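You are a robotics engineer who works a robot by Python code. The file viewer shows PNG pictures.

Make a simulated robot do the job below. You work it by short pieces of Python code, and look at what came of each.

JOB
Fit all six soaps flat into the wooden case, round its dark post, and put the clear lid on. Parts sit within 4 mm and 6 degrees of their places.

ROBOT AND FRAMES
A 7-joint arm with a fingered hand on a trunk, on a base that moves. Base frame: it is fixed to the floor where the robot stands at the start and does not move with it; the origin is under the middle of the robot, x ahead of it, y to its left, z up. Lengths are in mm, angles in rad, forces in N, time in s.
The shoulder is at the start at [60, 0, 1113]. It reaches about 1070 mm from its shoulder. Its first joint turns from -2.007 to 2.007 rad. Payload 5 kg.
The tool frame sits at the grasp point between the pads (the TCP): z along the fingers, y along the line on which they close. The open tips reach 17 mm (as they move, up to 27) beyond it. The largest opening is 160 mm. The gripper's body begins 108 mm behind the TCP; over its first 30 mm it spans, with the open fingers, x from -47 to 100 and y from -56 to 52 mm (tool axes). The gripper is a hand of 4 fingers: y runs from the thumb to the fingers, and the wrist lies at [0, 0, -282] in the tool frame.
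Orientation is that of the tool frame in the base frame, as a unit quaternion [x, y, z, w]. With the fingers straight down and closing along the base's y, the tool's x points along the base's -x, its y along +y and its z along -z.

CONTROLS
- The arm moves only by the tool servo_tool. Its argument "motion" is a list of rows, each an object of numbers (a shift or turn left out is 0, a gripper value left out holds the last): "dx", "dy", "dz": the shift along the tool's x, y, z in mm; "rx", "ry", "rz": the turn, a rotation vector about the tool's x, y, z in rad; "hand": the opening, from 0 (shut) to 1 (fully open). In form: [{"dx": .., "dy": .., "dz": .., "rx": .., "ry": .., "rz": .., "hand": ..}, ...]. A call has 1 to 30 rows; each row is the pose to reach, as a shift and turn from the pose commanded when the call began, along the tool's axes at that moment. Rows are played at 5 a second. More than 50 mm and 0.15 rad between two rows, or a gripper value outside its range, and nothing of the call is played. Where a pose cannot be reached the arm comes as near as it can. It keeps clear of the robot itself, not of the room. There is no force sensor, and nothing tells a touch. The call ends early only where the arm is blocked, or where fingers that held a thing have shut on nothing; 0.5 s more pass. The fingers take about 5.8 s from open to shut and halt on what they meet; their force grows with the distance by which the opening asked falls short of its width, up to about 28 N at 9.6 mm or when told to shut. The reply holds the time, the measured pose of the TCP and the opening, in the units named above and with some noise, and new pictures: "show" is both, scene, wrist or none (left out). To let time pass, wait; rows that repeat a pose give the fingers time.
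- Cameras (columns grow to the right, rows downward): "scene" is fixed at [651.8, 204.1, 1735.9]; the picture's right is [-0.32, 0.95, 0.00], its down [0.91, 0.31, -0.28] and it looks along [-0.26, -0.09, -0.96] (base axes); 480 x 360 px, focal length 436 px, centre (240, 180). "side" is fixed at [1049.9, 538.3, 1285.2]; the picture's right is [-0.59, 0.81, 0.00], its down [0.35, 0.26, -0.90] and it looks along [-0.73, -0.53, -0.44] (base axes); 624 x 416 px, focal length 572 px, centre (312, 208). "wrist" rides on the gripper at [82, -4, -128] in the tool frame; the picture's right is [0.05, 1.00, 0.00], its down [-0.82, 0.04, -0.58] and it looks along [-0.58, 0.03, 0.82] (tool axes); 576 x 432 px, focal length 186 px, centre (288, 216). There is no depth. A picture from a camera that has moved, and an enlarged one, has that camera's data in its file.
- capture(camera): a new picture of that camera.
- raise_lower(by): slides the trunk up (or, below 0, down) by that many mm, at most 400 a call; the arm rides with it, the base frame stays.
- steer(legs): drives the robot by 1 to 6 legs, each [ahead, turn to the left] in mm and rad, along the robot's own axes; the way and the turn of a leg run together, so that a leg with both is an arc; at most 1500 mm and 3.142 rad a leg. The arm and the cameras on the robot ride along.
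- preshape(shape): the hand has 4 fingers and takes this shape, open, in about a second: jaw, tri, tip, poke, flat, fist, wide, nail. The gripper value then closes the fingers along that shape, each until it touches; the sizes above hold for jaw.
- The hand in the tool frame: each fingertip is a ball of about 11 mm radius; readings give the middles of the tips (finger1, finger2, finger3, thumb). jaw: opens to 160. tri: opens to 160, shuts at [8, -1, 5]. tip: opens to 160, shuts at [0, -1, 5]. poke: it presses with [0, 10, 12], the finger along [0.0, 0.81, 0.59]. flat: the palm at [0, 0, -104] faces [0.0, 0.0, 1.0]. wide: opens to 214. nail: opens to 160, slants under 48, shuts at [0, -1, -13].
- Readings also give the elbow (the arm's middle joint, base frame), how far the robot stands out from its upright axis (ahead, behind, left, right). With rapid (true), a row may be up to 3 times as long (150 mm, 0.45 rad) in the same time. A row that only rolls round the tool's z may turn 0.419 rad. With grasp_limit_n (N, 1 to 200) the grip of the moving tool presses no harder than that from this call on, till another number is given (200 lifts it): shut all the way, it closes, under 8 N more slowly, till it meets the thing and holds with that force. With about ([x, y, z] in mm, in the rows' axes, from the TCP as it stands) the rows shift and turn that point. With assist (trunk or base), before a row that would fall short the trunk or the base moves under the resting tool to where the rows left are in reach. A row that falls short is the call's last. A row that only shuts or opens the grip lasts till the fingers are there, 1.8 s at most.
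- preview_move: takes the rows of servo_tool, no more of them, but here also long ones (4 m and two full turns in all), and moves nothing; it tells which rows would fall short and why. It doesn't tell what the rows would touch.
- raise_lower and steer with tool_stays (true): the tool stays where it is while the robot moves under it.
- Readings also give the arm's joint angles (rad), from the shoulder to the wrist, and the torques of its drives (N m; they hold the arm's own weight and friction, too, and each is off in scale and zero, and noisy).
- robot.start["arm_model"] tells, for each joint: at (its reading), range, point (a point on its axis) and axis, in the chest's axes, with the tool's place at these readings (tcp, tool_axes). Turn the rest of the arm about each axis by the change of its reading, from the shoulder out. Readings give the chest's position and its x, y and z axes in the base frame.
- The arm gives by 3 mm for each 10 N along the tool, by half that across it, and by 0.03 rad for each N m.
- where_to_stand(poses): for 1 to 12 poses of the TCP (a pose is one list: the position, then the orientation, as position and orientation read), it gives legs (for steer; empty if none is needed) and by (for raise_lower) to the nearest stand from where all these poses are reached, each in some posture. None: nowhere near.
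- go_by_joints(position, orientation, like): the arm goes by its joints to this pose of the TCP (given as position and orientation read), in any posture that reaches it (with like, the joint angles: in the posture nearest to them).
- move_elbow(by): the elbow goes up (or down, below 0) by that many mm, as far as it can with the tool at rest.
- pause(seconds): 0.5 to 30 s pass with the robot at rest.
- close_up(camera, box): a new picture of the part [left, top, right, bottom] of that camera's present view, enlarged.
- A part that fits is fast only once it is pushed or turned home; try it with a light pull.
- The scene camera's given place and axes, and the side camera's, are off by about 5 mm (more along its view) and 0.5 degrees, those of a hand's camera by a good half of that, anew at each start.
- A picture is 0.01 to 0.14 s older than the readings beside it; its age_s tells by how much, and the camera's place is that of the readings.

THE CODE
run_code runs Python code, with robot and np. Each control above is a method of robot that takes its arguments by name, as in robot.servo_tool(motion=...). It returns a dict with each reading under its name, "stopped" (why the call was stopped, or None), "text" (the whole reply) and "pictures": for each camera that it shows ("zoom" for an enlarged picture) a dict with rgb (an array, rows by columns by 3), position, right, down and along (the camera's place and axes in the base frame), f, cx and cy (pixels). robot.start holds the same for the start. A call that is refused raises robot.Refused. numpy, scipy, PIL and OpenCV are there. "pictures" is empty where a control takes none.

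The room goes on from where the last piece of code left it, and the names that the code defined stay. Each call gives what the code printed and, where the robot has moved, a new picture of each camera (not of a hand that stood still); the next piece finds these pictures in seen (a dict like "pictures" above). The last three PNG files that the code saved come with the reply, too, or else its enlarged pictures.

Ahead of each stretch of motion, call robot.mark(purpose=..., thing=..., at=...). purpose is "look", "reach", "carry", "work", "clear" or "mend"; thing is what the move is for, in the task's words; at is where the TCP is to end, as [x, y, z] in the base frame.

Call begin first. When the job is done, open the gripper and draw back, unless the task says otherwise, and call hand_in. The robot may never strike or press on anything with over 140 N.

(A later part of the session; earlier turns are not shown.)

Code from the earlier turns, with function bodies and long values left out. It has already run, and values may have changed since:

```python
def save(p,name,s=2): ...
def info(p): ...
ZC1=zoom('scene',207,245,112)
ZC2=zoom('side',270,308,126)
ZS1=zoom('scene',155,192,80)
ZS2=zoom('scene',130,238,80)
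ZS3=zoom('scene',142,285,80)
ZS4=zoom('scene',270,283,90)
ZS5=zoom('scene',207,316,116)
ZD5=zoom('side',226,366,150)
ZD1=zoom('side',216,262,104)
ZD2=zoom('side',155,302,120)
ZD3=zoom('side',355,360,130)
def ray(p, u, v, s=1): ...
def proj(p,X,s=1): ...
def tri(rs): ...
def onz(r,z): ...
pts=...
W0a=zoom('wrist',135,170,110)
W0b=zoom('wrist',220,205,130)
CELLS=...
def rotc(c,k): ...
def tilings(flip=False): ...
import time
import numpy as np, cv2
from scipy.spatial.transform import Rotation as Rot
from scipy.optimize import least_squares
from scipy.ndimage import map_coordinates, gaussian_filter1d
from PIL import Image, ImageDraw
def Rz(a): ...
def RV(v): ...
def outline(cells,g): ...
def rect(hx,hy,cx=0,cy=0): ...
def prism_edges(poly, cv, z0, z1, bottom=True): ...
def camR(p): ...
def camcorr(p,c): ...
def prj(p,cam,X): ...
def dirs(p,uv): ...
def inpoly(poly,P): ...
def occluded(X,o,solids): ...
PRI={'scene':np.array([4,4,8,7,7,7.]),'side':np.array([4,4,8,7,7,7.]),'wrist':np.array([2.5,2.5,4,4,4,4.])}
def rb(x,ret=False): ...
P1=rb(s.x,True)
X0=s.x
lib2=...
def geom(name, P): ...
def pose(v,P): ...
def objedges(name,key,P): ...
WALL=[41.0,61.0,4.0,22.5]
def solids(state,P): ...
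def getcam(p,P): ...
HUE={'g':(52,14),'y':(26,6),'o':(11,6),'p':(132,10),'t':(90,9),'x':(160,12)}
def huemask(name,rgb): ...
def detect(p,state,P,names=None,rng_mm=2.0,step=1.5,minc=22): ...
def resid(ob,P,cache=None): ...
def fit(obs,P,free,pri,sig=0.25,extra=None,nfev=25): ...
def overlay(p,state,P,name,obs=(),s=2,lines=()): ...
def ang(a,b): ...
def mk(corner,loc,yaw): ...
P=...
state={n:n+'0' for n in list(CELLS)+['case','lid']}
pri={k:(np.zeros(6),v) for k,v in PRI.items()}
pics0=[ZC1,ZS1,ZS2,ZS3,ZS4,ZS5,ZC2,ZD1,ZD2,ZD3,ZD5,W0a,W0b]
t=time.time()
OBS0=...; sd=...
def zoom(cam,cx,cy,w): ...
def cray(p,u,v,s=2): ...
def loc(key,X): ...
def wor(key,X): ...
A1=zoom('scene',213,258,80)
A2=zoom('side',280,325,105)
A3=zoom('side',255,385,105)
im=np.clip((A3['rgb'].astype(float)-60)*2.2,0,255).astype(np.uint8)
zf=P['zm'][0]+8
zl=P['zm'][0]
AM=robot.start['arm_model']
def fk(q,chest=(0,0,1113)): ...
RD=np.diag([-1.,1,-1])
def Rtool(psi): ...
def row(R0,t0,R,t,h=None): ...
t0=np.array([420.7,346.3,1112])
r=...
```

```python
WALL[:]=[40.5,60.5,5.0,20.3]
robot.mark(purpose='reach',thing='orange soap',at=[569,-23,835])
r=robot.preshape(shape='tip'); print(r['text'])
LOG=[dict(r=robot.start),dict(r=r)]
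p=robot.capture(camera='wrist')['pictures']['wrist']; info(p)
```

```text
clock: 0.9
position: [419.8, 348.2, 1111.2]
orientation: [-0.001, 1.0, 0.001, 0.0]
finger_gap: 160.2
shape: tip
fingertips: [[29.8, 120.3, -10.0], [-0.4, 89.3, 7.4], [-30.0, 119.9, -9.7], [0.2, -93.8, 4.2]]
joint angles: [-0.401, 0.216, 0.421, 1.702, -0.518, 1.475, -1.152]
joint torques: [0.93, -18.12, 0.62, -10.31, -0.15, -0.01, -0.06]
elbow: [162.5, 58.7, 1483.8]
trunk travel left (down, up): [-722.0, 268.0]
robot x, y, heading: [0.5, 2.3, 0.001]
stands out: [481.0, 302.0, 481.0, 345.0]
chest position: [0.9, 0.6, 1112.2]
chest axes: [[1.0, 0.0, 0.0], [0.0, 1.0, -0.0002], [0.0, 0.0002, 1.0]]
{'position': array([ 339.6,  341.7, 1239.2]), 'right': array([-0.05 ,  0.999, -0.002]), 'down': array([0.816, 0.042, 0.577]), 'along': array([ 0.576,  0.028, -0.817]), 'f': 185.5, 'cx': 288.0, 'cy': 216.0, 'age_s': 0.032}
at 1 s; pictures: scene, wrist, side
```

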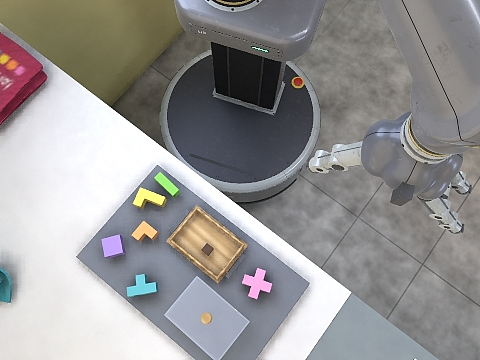

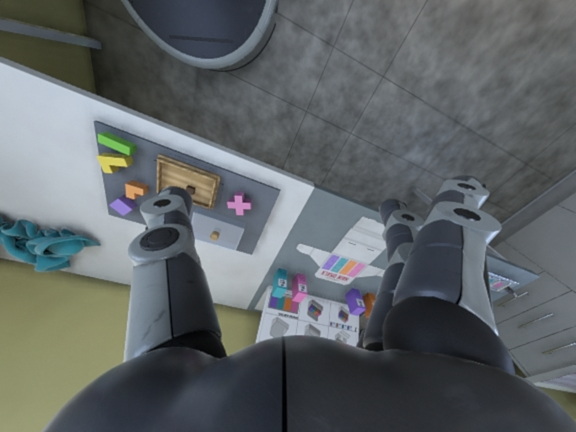

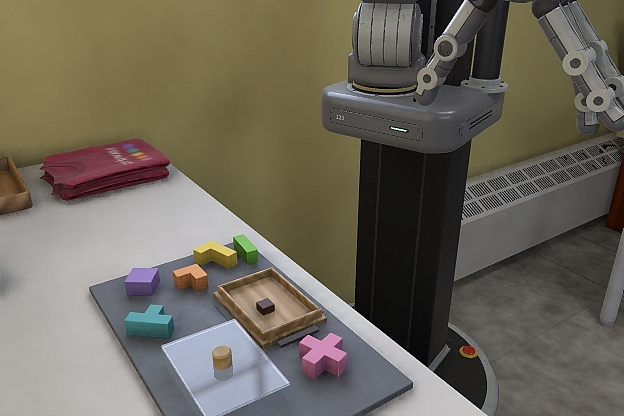

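```python
CMD=dict(R=RD.copy(),t=np.array([421.0,346.0,1111.8]),h=1.0)
def ease(n):
    u=np.arange(1,n+1)/n; a=0.25; v=1/(1-a)
    return np.where(u<a,v*u*u/(2*a),np.where(u>1-a,1-v*(1-u)**2/(2*a),v*(u-a/2)))
def psiof(R): return np.arctan2(-R[0,1],R[1,1])
def path(t1,R1=None,h=None,n=None,c=(),start=None,hspan=(0,1),rspan=(0,1)):
    R0,t0,h0=start or (CMD['R'],CMD['t'],CMD['h'])
    R1=R0 if R1 is None else R1; h=h0 if h is None else h
    B=[np.array(t0,float)]+[np.array(x,float) for x in c]+[np.array(t1,float)]
    p0,p1=psiof(R0),psiof(R1)
    e0=Rot.from_matrix(Rtool(p0).T@R0).as_rotvec();e1=Rot.from_matrix(Rtool(p1).T@R1).as_rotvec()
    out=[]
    for k,s in enumerate(ease(n)):
        b=B
        while len(b)>1: b=[x*(1-s)+y*s for x,y in zip(b,b[1:])]
        sh=np.clip(((k+1)/n-hspan[0])/(hspan[1]-hspan[0]),0,1); sr=np.clip((s-rspan[0])/(rspan[1]-rspan[0]),0,1)
        out.append((Rtool(p0+(p1-p0)*sr)@RV(e0+(e1-e0)*sr),b[0],h0+(h-h0)*sh))
    return out
def rowsof(ps,hand=True): return [row(CMD['R'],CMD['t'],R,t,h if hand else None) for R,t,h in ps]
def check(ps):
    q=[(CMD['R'],CMD['t'],CMD['h'])]+ps
    print('rows',len(ps),'max step',max(np.linalg.norm(a[1]-b[1]) for a,b in zip(q,q[1:])),'max turn',max(Rot.from_matrix(a[0].T@b[0]).magnitude() for a,b in zip(q,q[1:])))
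    r=robot.preview_move(motion=rowsof(ps)); print(r['text'].split('\n')[0]); return 'every row' in r['text']
def play(ps,**kw):
    hand=any(abs(p[2]-CMD['h'])>1e-9 for p in ps)
    r=robot.servo_tool(motion=rowsof(ps,hand),**kw)
    CMD['R'],CMD['t'],CMD['h']=ps[-1]
    LOG.append(dict(r=r,R=CMD['R'].copy(),t=CMD['t'].copy(),h=CMD['h']))
    if r['stopped']: print('STOPPED',r['text'])
    else: print('t',r['clock'],'cmd',CMD['t'],'pos',r['position'],'rot err',Rot.from_matrix(Rot.from_quat(r['orientation']).as_matrix()@CMD['R'].T).as_rotvec(),'gap',r['finger_gap'],'\n tips',r['fingertips'],'\n q',r['joint angles'],'tau',r['joint torques'],'chest',r['chest position'])
    return r
g=P['g0']; tgt=np.array([g[0],g[1],878.])
ps=path(tgt,Rtool(g[2]),h=73/160,n=20,c=[[455,20,1040]],hspan=(0,.9))
robot.mark(purpose='reach',thing='green soap',at=[float(g[0]),float(g[1]),835])
if check(ps): r=play(ps); print(r['text'])
```

```text
rows 20 max step 37.963153364475644 max turn 0.02953475264630023
every row is in reach
t 5.2 cmd [460.287 -19.483 878.   ] pos [459.7, -18.1, 877.9] rot err [0.003 0.003 0.002] gap 73.1 
 tips [[30.0, 125.1, -14.8], [-0.1, 47.0, 6.6], [-30.6, 125.2, -14.7], [-0.5, -50.2, 4.5]] 
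 q [0.079, 0.312, 0.035, 2.258, -0.185, 0.667, -1.335] tau [1.45, -17.16, -0.58, -6.44, -0.08, -0.01, -0.07] chest [0.9, 0.4, 1112.2]
clock: 5.2
position: [459.7, -18.1, 877.9]
orientation: [0.219, 0.976, 0.001, -0.002]
finger_gap: 73.1
shape: tip
fingertips: [[30.0, 125.1, -14.8], [-0.1, 47.0, 6.6], [-30.6, 125.2, -14.7], [-0.5, -50.2, 4.5]]
joint angles: [0.079, 0.312, 0.035, 2.258, -0.185, 0.667, -1.335]
joint torques: [1.45, -17.16, -0.58, -6.44, -0.08, -0.01, -0.07]
elbow: [217.6, -8.6, 1470.3]
joints allow a turn about the tool's z of: [6.283, -2.269]
trunk travel left (down, up): [-722.0, 268.0]
robot x, y, heading: [0.5, 2.3, 0.001]
stands out: [557.0, 302.0, 345.0, 345.0]
chest position: [0.9, 0.4, 1112.2]
chest axes: [[1.0, 0.0, -0.0001], [0.0, 1.0, 0.0], [0.0001, 0.0, 1.0]]
at 5 s; pictures: scene, wrist, side
```

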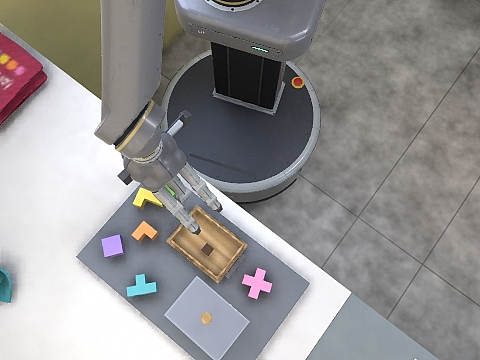

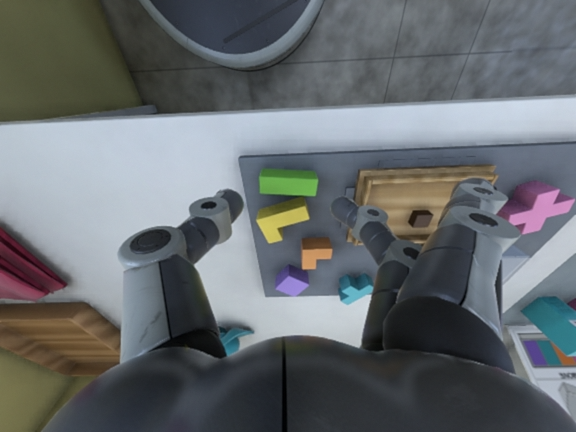

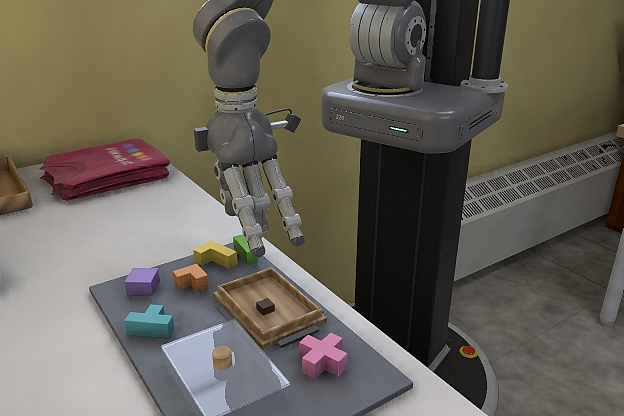

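```python
VIEWS={}
def newview(specs):
    k='v%d'%(len(VIEWS)+1); ps=[]
    for s_ in specs:
        p=zoom('wrist',*s_); p['view']=k; ps.append(p)
    P[k]=np.zeros(6); pri[k]=(np.zeros(6),np.array([.2,.2,.2,.7,.7,.7]))
    VIEWS[k]=dict(pics=ps,R=CMD['R'].copy(),t=CMD['t'].copy(),log=LOG[-1]); return k,ps
k,ps1=newview([(285,205,112),(325,268,120),(420,200,170),(520,205,112)])
Wt=zoom('wrist',288,205,160); Wt['view']=k; save(Wt,'a.png')
St=zoom('side',255,215,135); save(St,'b.png')
OBS=list(OBS0)
for rg in (4,1.5,0.7):
    ob=sum([detect(p,state,P,rng_mm=rg,names=list(CELLS)+(['case'] if rg<2 else [])) for p in ps1],[])
    sd=fit(OBS+ob,P,list(P),pri,sig=max(.25,rg/2 if rg>1 else 0))
OBS+=ob
for k_ in P: print(k_,P[k_],sd[k_])
def stats(ob): print(' | '.join('%s %s %d %.2f %.2f'%(o['p']['cam'],o['name'],len(o['i']),np.median(resid(o,P)),np.median(abs(resid(o,P)))) for o in ob))
stats(ob)
overlay(ps1[2],state,P,'c.png',ob)
print('cam in cmd frame',(ps1[0]['position']-CMD['t'])@CMD['R'],(W0a['position']-np.array([421.0,346.0,1111.8]))@RD)
print(CMD['R'].T@camR(ps1[0]));print(RD.T@camR(W0a))
```

```text
scene [-0.829  4.168 -2.337  1.203  5.926  3.102] [2.079 1.733 2.498 1.539 1.729 1.775]
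side [ 0.04   0.261  0.436  0.666 -2.755 -0.685] [2.364 2.314 1.888 0.482 1.611 0.863]
wrist [-2.852  0.278 -0.584  1.07   5.152 -3.614] [1.279 1.591 2.171 0.708 1.022 1.417]
zm [810.066] [2.501]
soap [ 0.506 23.819  1.368] [0.028 0.101 0.112]
cased [50.517 70.506  7.625  0.596  9.495 19.891  1.421] [0.061 0.089 0.145 0.191 0.09  0.169 0.311]
lidd [49.129 69.114 28.608] [0.067 0.075 0.111]
g0 [463.028 -21.785  -0.439] [1.09  1.44  0.002]
y0 [498.103 -63.159  -0.054] [1.136 1.491 0.002]
o0 [565.153 -32.61   -0.342] [1.17  1.582 0.003]
p0 [620.034 -93.944   0.588] [1.24  1.67  0.004]
t0 [684.863  10.373   0.496] [1.237 1.755 0.003]
x0 [600.131 227.397  -0.011] [1.165 1.627 0.002]
case0 [553.971 102.2    -0.343] [1.128 1.556 0.002]
lid0 [695.42  153.726  -0.37 ] [1.225 1.762 0.002]
v1 [-0.034  0.022 -0.09  -0.025 -0.97  -0.067] [0.197 0.193 0.19  0.559 0.558 0.354]
wrist g 107 -0.01 0.02 | wrist y 138 0.01 0.04 | wrist o 42 0.04 0.10 | wrist y 33 -0.00 0.04 | wrist o 116 -0.02 0.04 | wrist p 111 -0.04 0.05 | wrist t 105 -0.06 0.07 | wrist case 8 -0.01 0.02 | wrist case 104 -0.01 0.05 | wrist x 87 0.03 0.04 | wrist case 5 -0.06 0.06
cam in cmd frame [  79.902   -3.729 -126.4  ] [  81.5   -4.3 -127.4]
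[[ 0.054 -0.818 -0.572]
 [ 0.999  0.043  0.032]
 [-0.001 -0.573  0.819]]
[[ 0.051 -0.816 -0.576]
 [ 0.999  0.042  0.027]
 [ 0.002 -0.577  0.817]]
at 5 s; pictures: a.png, b.png, c.png
```

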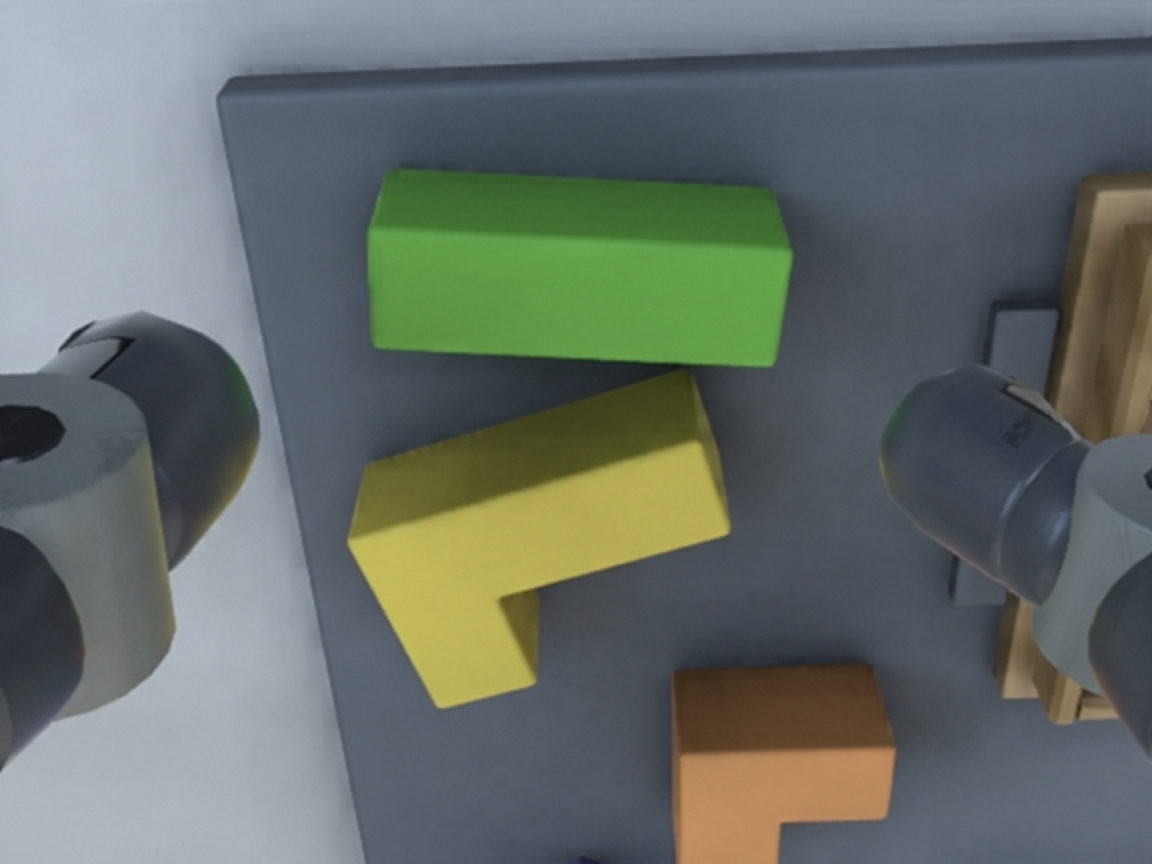

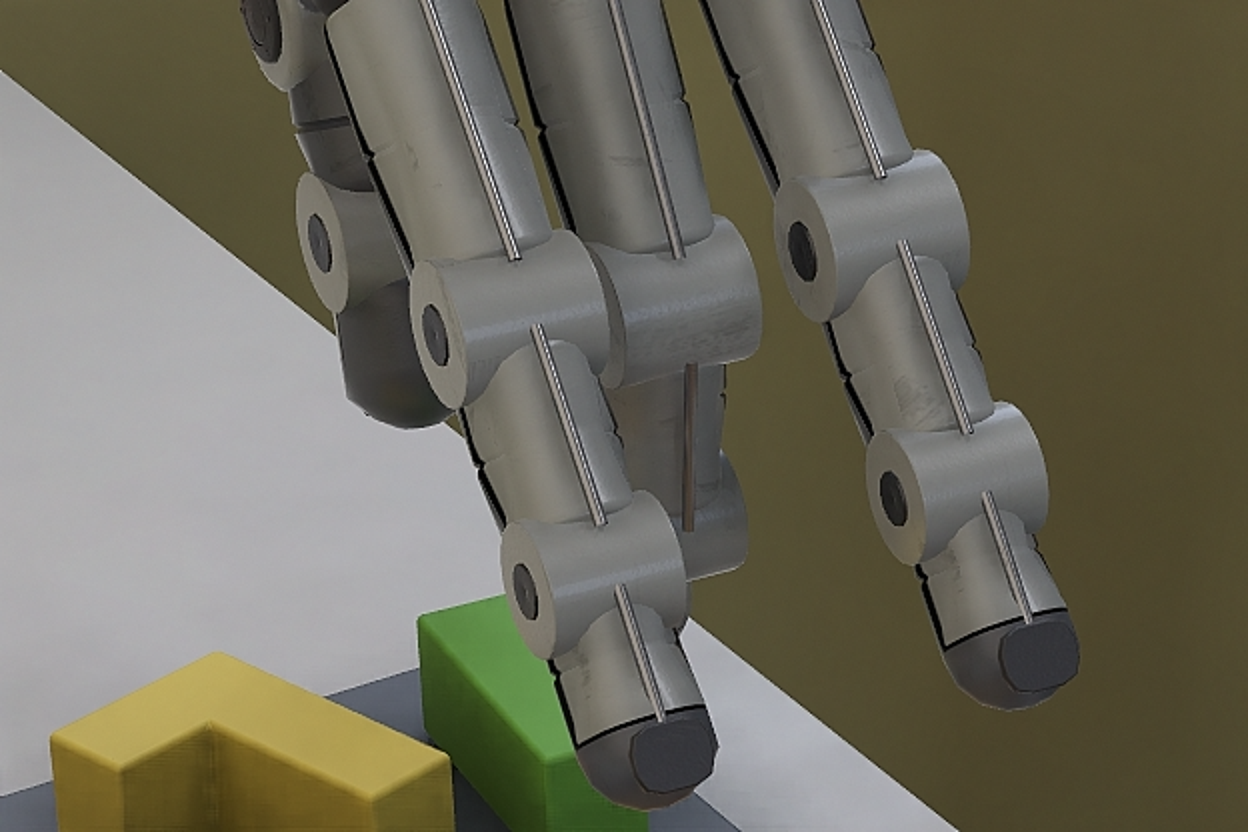

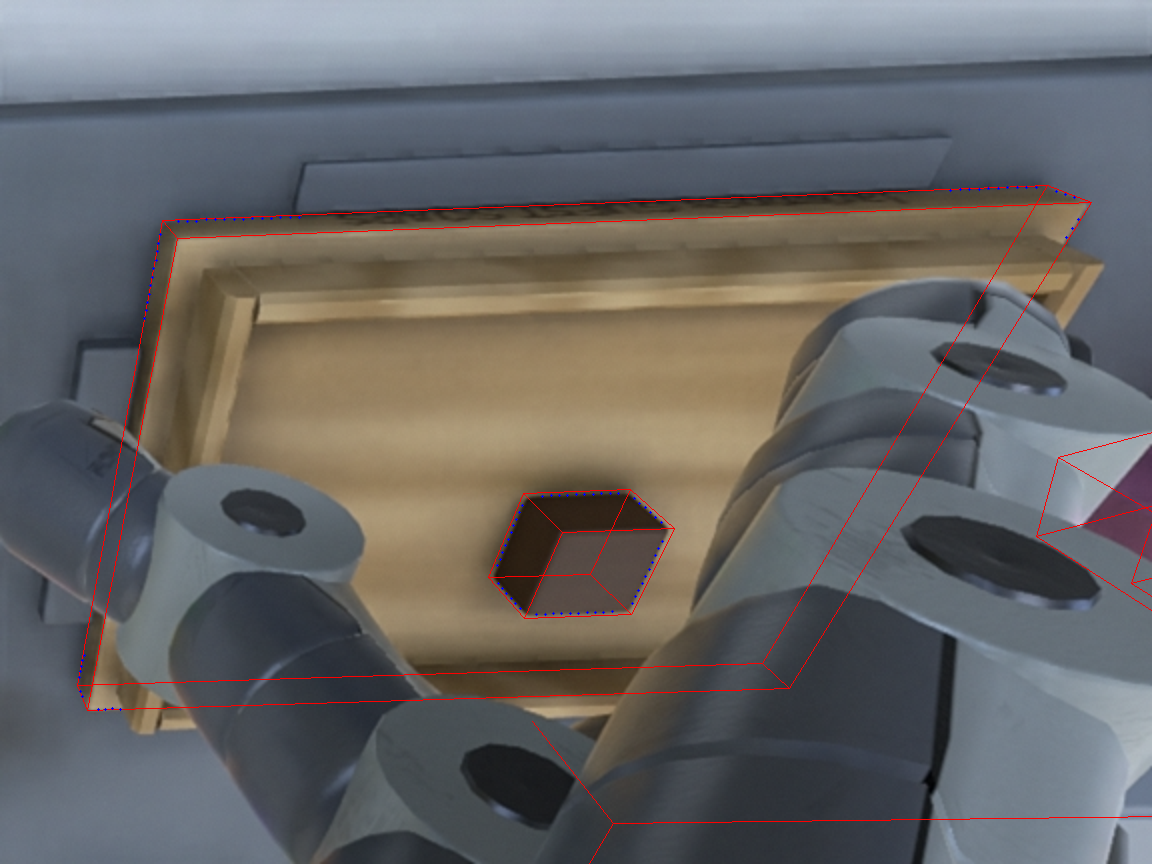

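```python
tips=np.array(LOG[-1]['r']['fingertips']); tips[:,0]=[30,0,-30,0]
sil=[(St,3,[(347,392),(372,416),(412,428),(445,422)]),(St,2,[(576,760),(590,787),(615,803),(650,810),(680,802)]),(St,0,[(943,665),(957,689),(985,706),(1015,711),(1042,703)]),
(Wt,3,[(143,312),(180,324),(226,352),(250,388),(260,420),(256,455)]),(Wt,1,[(975,364),(922,383),(893,412),(880,458),(890,497)])]
Ra=Rot.from_quat(LOG[-1]['r']['orientation']).as_matrix()
def fr(x):
    out=[]
    for p,i,uv in sil:
        C=CMD['t']+x[:3]+Ra@tips[i]
        for u,v in uv:
            o,d=cray(p,u,v); out.append(np.linalg.norm(np.cross(C-o,d))-(x[3] if i<3 else x[4]))
    return np.array(out)
s=least_squares(fr,[0,0,0,11,12]); print(s.x,s.x[:3]@CMD['R']); print(s.fun)
```

```text
[ 2.327 -2.04   0.031 11.078 12.823] [-2.977 -0.845 -0.031]
[-0.036 -0.294 -0.098  0.368  0.359  0.524  0.106 -0.066 -0.254 -0.17   0.015 -0.139  0.014 -0.039  0.433 -0.166 -0.094 -0.126  0.089 -0.076  0.104 -0.129 -0.02  -0.064
 -0.241]
at 5 s; pictures: none, as the robot has not moved
```

```python
Rc,tc=getcam(Wt,P); RCT=Rc.T@Ra; TCT=Rc.T@(CMD['t']+s.x[:3]-tc)
def tool(k):
    Rc,tc=getcam(VIEWS[k]['pics'][0],P); return Rc@RCT,tc+Rc@TCT
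def Rg(psi,w): return Rtool(psi)@RV([-2.1/(w+24),0,0])
PIN=np.array([0,-0.7,5.5])
def grasp_pose(key,lxy,dpsi,w,depth=4.2,top=23.9):
    R=Rg(P[key][2]+dpsi,w); return R,wor(key,[lxy[0],lxy[1],top-depth])-R@PIN
def tocmd(k,R,t):
    Ra,ta=tool(k); V=VIEWS[k]
    return R@Ra.T@V['R'], t-(ta-V['t'])
R,t=tocmd('v1',*grasp_pose('g0',(0,0),0,59)); print(t,psiof(R))
ps=path(t,R,n=7,c=[[t[0],t[1],860]])
if check(ps):
    r=play(ps+[(R,t,0.0)],grasp_limit_n=9)
    k,pp=newview([(286,222,112),(330,290,160),(430,230,200)]); save(pp[0],'a.png')
    S2=zoom('side',245,250,105); save(S2,'b.png')
```

```text
[460.94  -19.238 835.25 ] -0.44045956506855377
rows 7 max step 8.633035696183304 max turn 0.004712179867734802
every row is in reach
t 8.5 cmd [460.94  -19.238 835.25 ] pos [461.9, -19.3, 833.8] rot err [-0.003  0.    -0.001] gap 54.4 
 tips [[29.9, 115.7, -6.6], [-1.1, 37.8, 6.6], [-29.9, 115.4, -6.6], [0.1, -40.3, 3.4]] 
 q [0.103, 0.408, 0.049, 2.276, -0.131, 0.515, -1.319] tau [1.09, -18.01, -0.05, -5.83, -0.18, -0.02, -0.05] chest [0.9, 0.5, 1112.2]
at 8 s; pictures: scene, wrist, side, a.png, b.png
```

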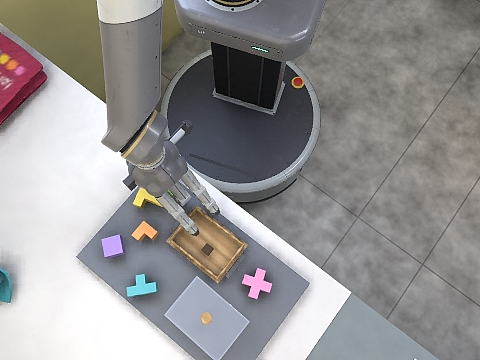

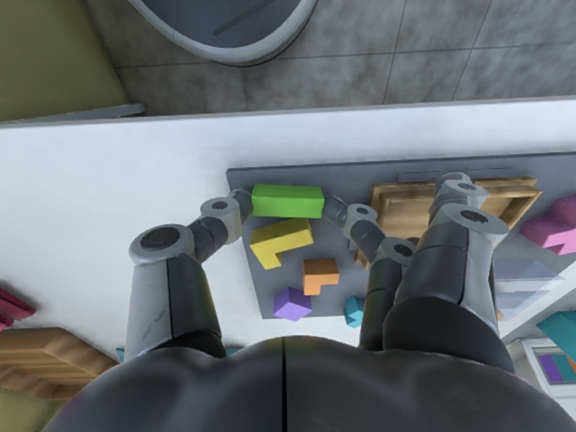

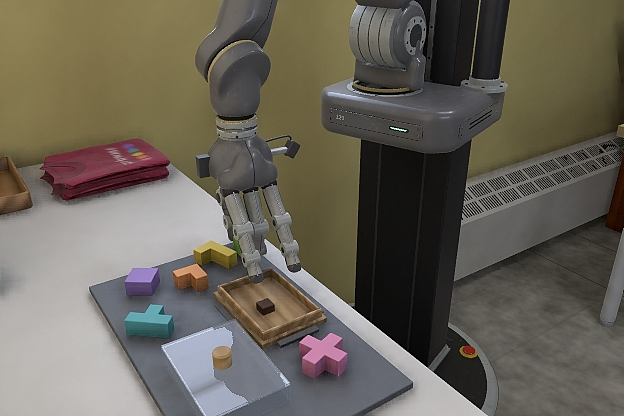

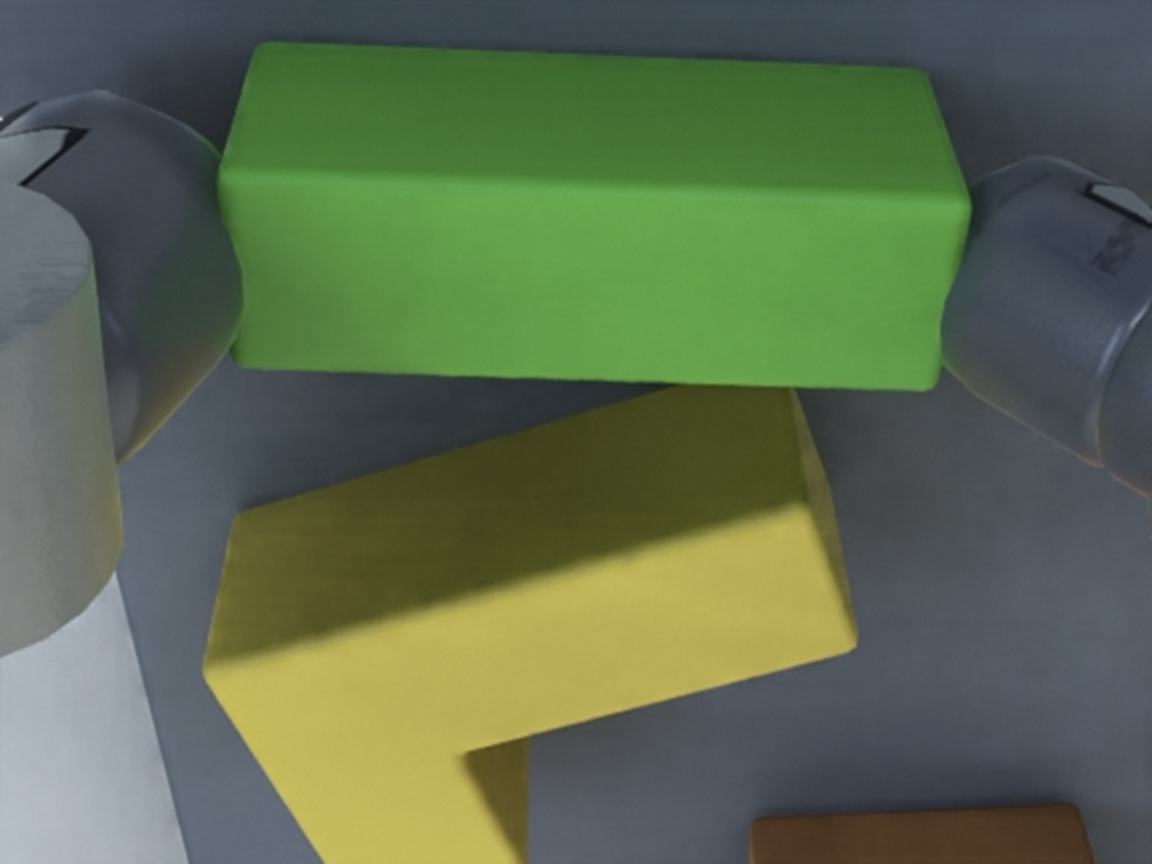

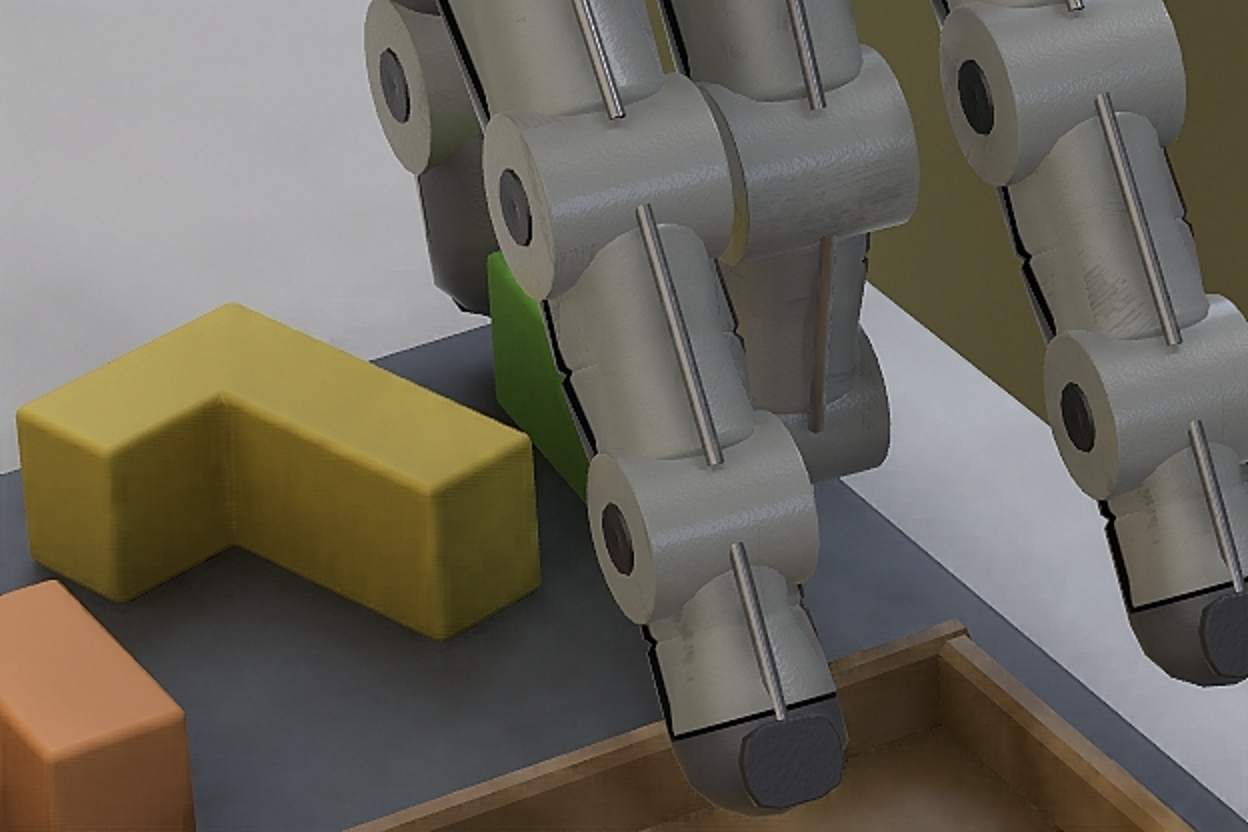

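```python
def six(v): return np.r_[v,0,0,0] if len(v)==3 else np.array(v)
def topose(R,t):
    psi=np.arctan2(R[1,0]-R[0,1],R[0,0]+R[1,1]); e=Rot.from_matrix(Rz(psi).T@R).as_rotvec()
    return np.array([t[0],t[1],psi,t[2]-P['zm'][0],e[0],e[1]])
def newkey(name,v):
    i=1
    while name+str(i) in P: i+=1
    key=name+str(i); P[key]=np.array(v,float); pri[key]=(P[key].copy(),np.array([8,8,.2,8,.2,.2])[:len(v)]); state[name]=key; return key
def measure(pics,free,rgs=(2.5,1.2,0.6),glob=True,names=None):
    global OBS
    vk=[f for f in free if f in VIEWS]
    pr=dict(pri)
    for v in vk: pr[v]=(np.zeros(6),np.array([1.5,1.5,1.5,3,3,3]))
    for rg in rgs:
        nm=[n for n in (names or state) if rg<2 or n in CELLS]
        ob=sum([detect(p,state,P,rng_mm=rg,names=nm) for p in pics],[])
        sd=fit(ob,P,free,pr,sig=max(.25,rg/2.5))
    if glob:
        OBS+=ob; used={o['key'] for o in OBS}|{o['p'].get('view') for o in OBS}|{'scene','side','wrist','zm','soap','cased','lidd'}
        sd=fit(OBS,P,[k for k in P if k in used],pri,nfev=8)
    stats(ob)
    for f in free: print(f,P[f],'sd',sd[f])
    return ob
def inhand(k,key):
    Ra,ta=tool(k);R,t=pose(P[key],P); return Ra.T@R,Ra.T@(t-ta)
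def toolerr(k):
    Ra,ta=tool(k);V=VIEWS[k]; return ta-V['t'],Rot.from_matrix(Ra@V['R'].T).as_rotvec()
key=newkey('g',six(P['g0']))
t=time.time();ob=measure(pp+[S2],[k,key]);print(time.time()-t)
print(P['g0'],P['wrist'],P['case0'],P['zm']); print(inhand(k,key))
for v in VIEWS: print(v,toolerr(v))
```

```text
wrist g 110 0.02 0.02 | wrist y 112 0.06 0.08 | wrist o 29 -0.03 0.18 | wrist y 70 -0.00 0.02 | wrist o 116 0.04 0.05 | wrist p 103 -0.06 0.07 | wrist t 53 0.07 0.10 | wrist case 11 -0.04 0.07 | wrist o 27 -0.00 0.04 | wrist t 11 0.23 0.25 | wrist x 11 -0.63 0.63 | wrist case 29 -0.01 0.07 | side g 23 0.02 0.05 | side y 124 0.01 0.04 | side o 36 -0.03 0.03
v2 [ 0.029  0.25   0.316 -0.103 -0.368 -0.341] sd [0.161 0.157 0.162 0.543 0.571 0.476]
g1 [462.744 -21.552  -0.438   0.222   0.009   0.006] sd [0.933 1.389 0.006 0.23  0.01  0.012]
3.8147523403167725
[462.9   -21.421  -0.439] [-2.507  0.025  0.17   1.176  4.64  -3.127] [553.876 102.453  -0.344] [809.503]
(array([[-1.   ,  0.005, -0.011],
       [ 0.005,  1.   ,  0.014],
       [ 0.011,  0.014, -1.   ]]), array([ 1.062, -1.267, 25.61 ]))
v1 (array([ 2.269, -1.714, -0.619]), array([0.003, 0.004, 0.001]))
v2 (array([ 2.936, -2.105,  0.112]), array([-0.001, -0.   , -0.003]))
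at 8 s; pictures: none, as the robot has not moved
```

```python
TARGET={'g':(10,50,np.pi/2),'o':(-30,-50,0),'p':(10,-50,0),'x':(-10,-10,np.pi/2),'t':(-30,30,np.pi),'y':(30,30,np.pi),'lid':(0,0,0)}
def place_pose(k,name,lift,bias=(0,0,0)):
    Rh,th=inhand(k,state[name]); Rc,tc=pose(P[state['case']],P); x,y,a=np.array(TARGET[name])+bias
    Rp=Rc@Rz(a); tp=tc+Rc@np.array([x,y,8+lift]); R=Rp@Rh.T
    return R,tp-R@th
def incase(key):
    Rc,tc=pose(P[state['case']],P);R,t=pose(P[key],P);v=topose(Rc.T@R,Rc.T@(t-tc)+[0,0,P['zm'][0]-8])
    T=TARGET[key.rstrip('0123456789')]; v[:3]-=T; v[2]=(v[2]+np.pi)%(2*np.pi)-np.pi
    v[4:6]=Rz(T[2])[:2,:2]@v[4:6]
    return v
R,t=tocmd(k,*place_pose(k,'g',18,(.3,.3,0))); print(t,psiof(R))
ps=path(t,R,n=18,c=[CMD['t']+[0,0,75],t+[0,0,50]],rspan=(.06,.96))
robot.mark(purpose='carry',thing='green soap',at=[float(t[0]),float(t[1]),float(t[2]-16)])
if check(ps):
    r=play(ps)
    k,pp=newview([(286,222,112),(300,170,160),(380,120,240),(220,300,200)]); save(pp[0],'a.png')
    S3=zoom('side',290,310,120); save(S3,'b.png')
```

```text
[577.019 149.484 861.026] 1.2248052776490668
rows 18 max step 22.72804948054193 max turn 0.13705242140591595
every row is in reach
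t 12.6 cmd [577.019 149.484 861.026] pos [576.1, 150.3, 861.5] rot err [ 0.003 -0.001  0.001] gap 54.3 
 tips [[30.1, 96.0, 3.9], [-1.1, 37.8, 6.6], [-30.1, 94.6, 3.0], [0.1, -40.3, 3.4]] 
 q [0.066, 0.635, 0.429, 1.824, -0.572, 0.885, -2.489] tau [1.05, -23.76, 3.0, -7.93, -0.14, 0.17, -0.08] chest [0.9, 0.5, 1112.2]
at 13 s; pictures: scene, wrist, side, a.png, b.png
```

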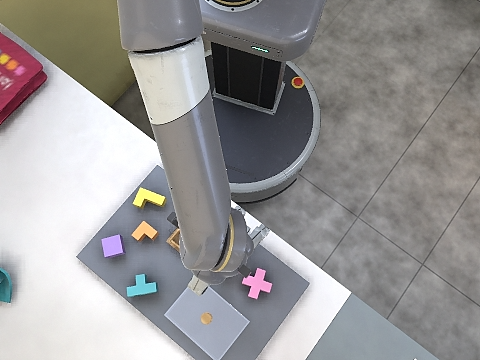

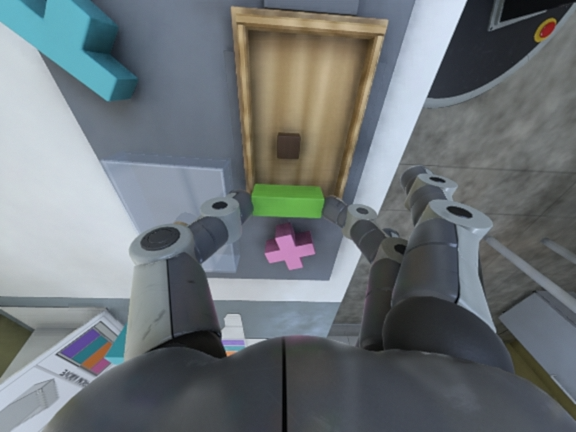

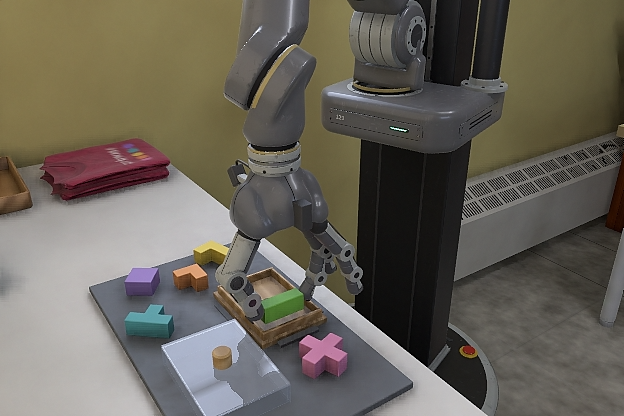

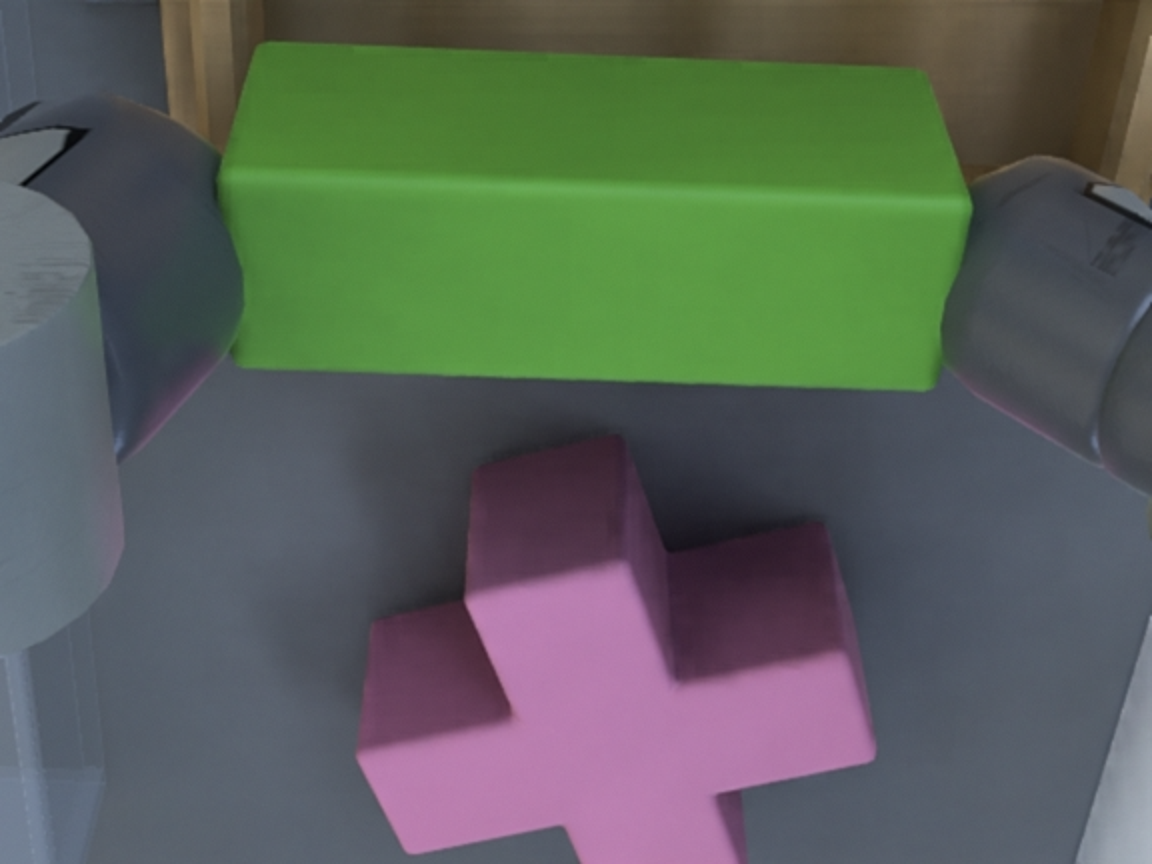

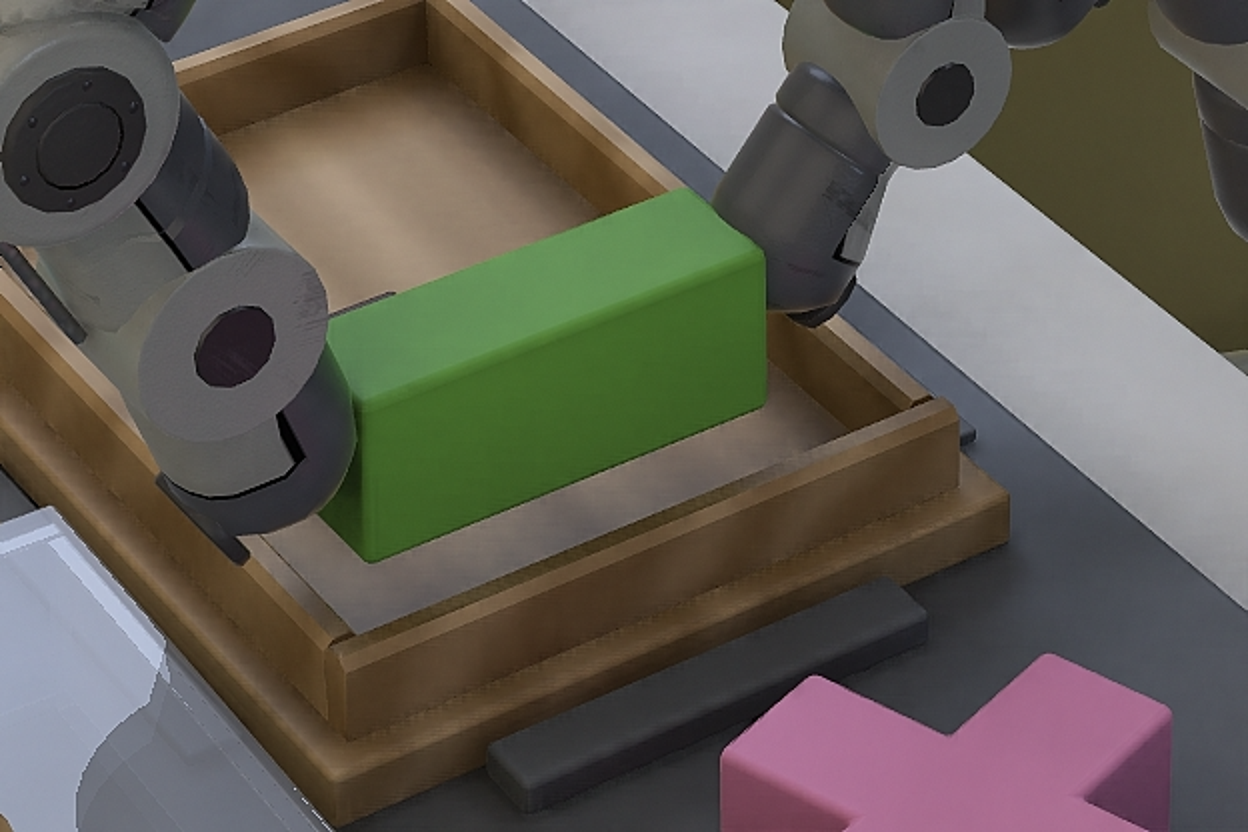

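```python
def held(k,kprev,name):
    Rh,th=inhand(kprev,state[name]);Ra,ta=tool(k); return newkey(name,topose(Ra@Rh,ta+Ra@th))
key=held(k,'v2','g')
ob=measure(pp+[S3],[k,key],rgs=(4,2.5,1.2,.6))
print(P['wrist'],P['case0'],P['zm'],P['soap'],P['cased']); print(inhand(k,key)); print(inhand('v2','g1'))
for v in VIEWS: print(v,toolerr(v),P[v])
print('in case',incase(key))
overlay(pp[1],state,P,'a.png',ob);overlay(S3,state,P,'b.png',ob)
```

```text
wrist g 111 0.01 0.02 | wrist x 87 0.06 0.07 | wrist case 8 0.04 0.04 | wrist g 112 0.02 0.03 | wrist x 3 0.16 0.16 | wrist case 150 0.03 0.04 | wrist g 49 0.02 0.04 | wrist case 131 0.02 0.04 | wrist x 105 0.07 0.09 | wrist lid 51 0.01 0.07 | side g 101 0.10 0.10 | side x 56 0.00 0.02 | side case 38 0.01 0.03 | side lid 47 0.10 0.15
v3 [-0.021 -0.367  0.439  0.911 -0.561  0.654] sd [0.197 0.182 0.161 0.595 0.591 0.502]
g2 [577.543 148.681   1.231  26.548  -0.003   0.006] sd [0.212 0.223 0.003 0.083 0.004 0.008]
[-0.936 -1.193 -1.193  0.997  6.113 -5.206] [552.373 104.84   -0.342] [810.581] [ 0.536 23.827  1.381] [50.443 70.36   7.715  0.605  9.48  19.88   1.36 ]
(array([[-1.   ,  0.003, -0.018],
       [ 0.003,  1.   ,  0.017],
       [ 0.018,  0.017, -1.   ]]), array([ 1.159, -1.202, 25.61 ]))
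(array([[-1.   ,  0.004, -0.01 ],
       [ 0.004,  1.   ,  0.016],
       [ 0.011,  0.016, -1.   ]]), array([ 1.225, -1.3  , 25.321]))
v1 (array([1.323, 0.572, 0.106]), array([0.003, 0.003, 0.004])) [-0.123 -0.075 -0.64  -0.196 -0.511 -0.014]
v2 (array([2.051, 0.182, 0.855]), array([-0.002, -0.001, -0.   ])) [ 0.033  0.413  0.123 -0.531 -0.351 -0.388]
v3 (array([0.012, 0.277, 1.74 ]), array([ 0.002, -0.002,  0.003])) [-0.021 -0.367  0.439  0.911 -0.561  0.654]
in case [-0.967 -0.261  0.002 18.548 -0.006 -0.003]
at 13 s; pictures: a.png, b.png
```

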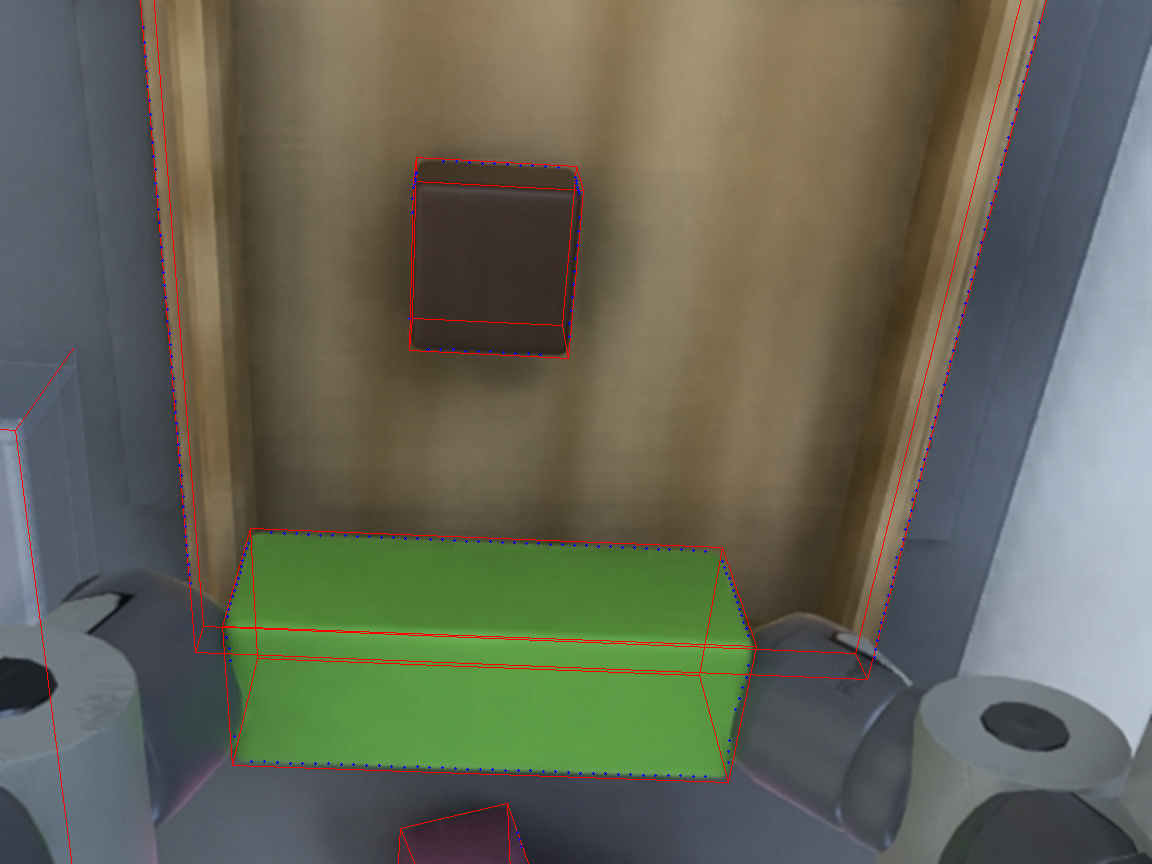

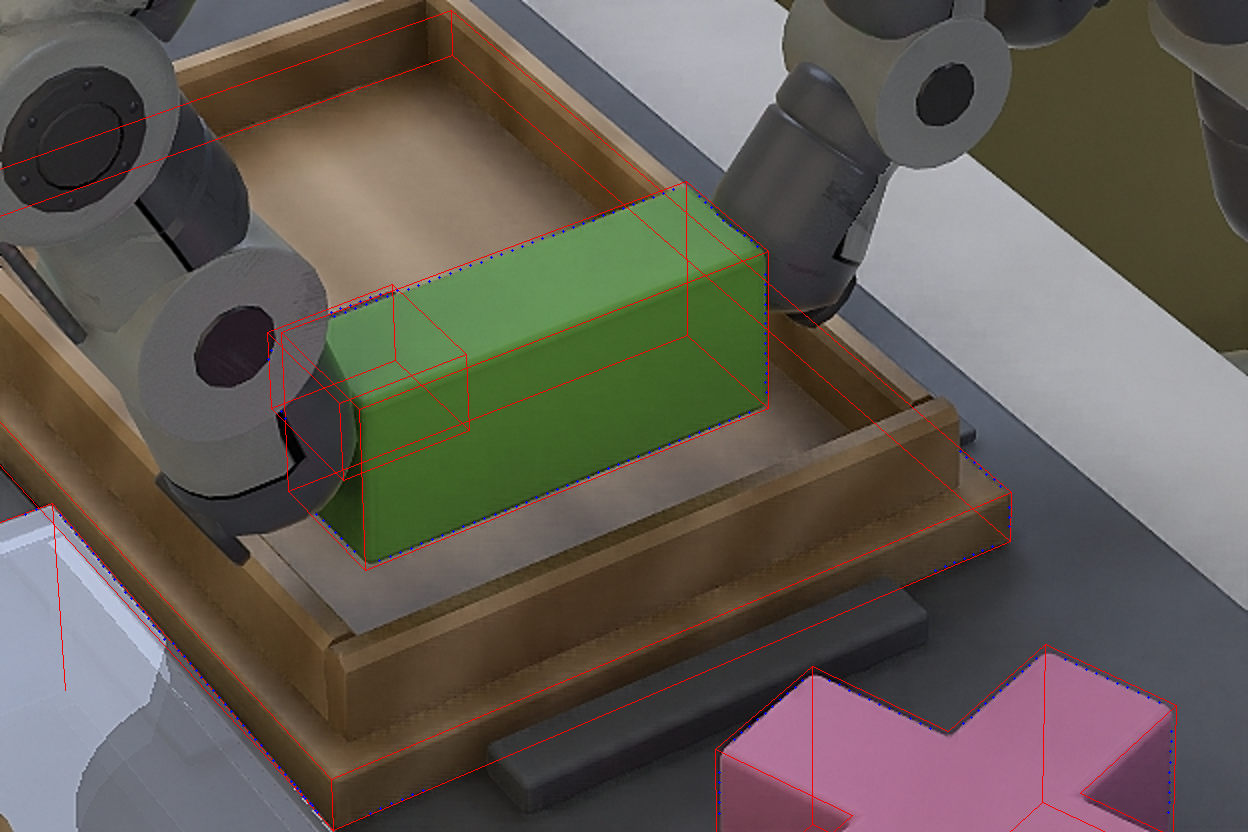

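```python
VP=np.array([.6,.6,.6,1.2,1.2,1.2])
for v in VIEWS: pri[v]=(np.zeros(6),VP)
def newview(specs):
    k='v%d'%(len(VIEWS)+1); ps=[]
    for s_ in specs:
        p=zoom('wrist',*s_); p['view']=k; ps.append(p)
    P[k]=np.zeros(6); pri[k]=(np.zeros(6),VP)
    VIEWS[k]=dict(pics=ps,R=CMD['R'].copy(),t=CMD['t'].copy(),log=LOG[-1]); return k,ps
R,t=tocmd(k,*place_pose(k,'g',2.2,(.2,.3,0))); print(t-CMD['t'])
ps=path(t,R,n=7,c=[t+[0,0,15],t+[0,0,12],t+[0,0,6]])
r=play(ps); kp=k
k,pp=newview([(286,222,112),(300,170,160),(330,100,240),(220,300,200)]); save(pp[1],'a.png')
S3=zoom('side',290,310,120); save(S3,'b.png')
key=held(k,kp,'g'); ob=measure(pp+[S3],[k,key]); print(toolerr(k)); print(inhand(k,key)); print('in case',incase(key))
```

```text
[  1.312  -0.024 -16.341]
t 14.3 cmd [578.331 149.46  844.685] pos [577.8, 149.4, 844.5] rot err [-0.003 -0.002  0.002] gap 54.3 
 tips [[30.1, 96.0, 3.9], [-1.1, 37.8, 6.6], [-30.1, 94.6, 3.0], [0.1, -40.3, 3.4]] 
 q [0.058, 0.668, 0.419, 1.822, -0.579, 0.852, -2.47] tau [0.49, -24.5, 2.87, -7.85, -0.21, 0.05, 0.02] chest [0.8, 0.5, 1112.2]
wrist g 104 0.01 0.02 | wrist x 73 0.05 0.05 | wrist case 6 -0.02 0.02 | wrist g 105 0.01 0.03 | wrist case 80 -0.02 0.03 | wrist g 37 -0.02 0.04 | wrist case 111 0.00 0.04 | wrist x 116 0.02 0.05 | wrist lid 46 -0.05 0.06 | side g 52 0.02 0.04 | side x 56 -0.01 0.02 | side case 50 0.01 0.04 | side lid 47 0.12 0.13
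v4 [-0.115  0.128 -0.39  -0.455 -0.773 -0.102] sd [0.423 0.391 0.326 0.936 0.849 0.691]
g3 [579.224 147.755   1.228   9.891  -0.004  -0.007] sd [0.405 0.396 0.004 0.093 0.005 0.008]
(array([ 0.309, -0.625,  1.704]), array([-0.003, -0.003,  0.003]))
(array([[-1.   ,  0.002, -0.007],
       [ 0.002,  1.   ,  0.019],
       [ 0.007,  0.019, -1.   ]]), array([ 1.166, -1.28 , 25.352]))
in case [ 0.963 -0.341 -0.     1.891  0.007 -0.004]
at 14 s; pictures: scene, wrist, side, a.png, b.png
```

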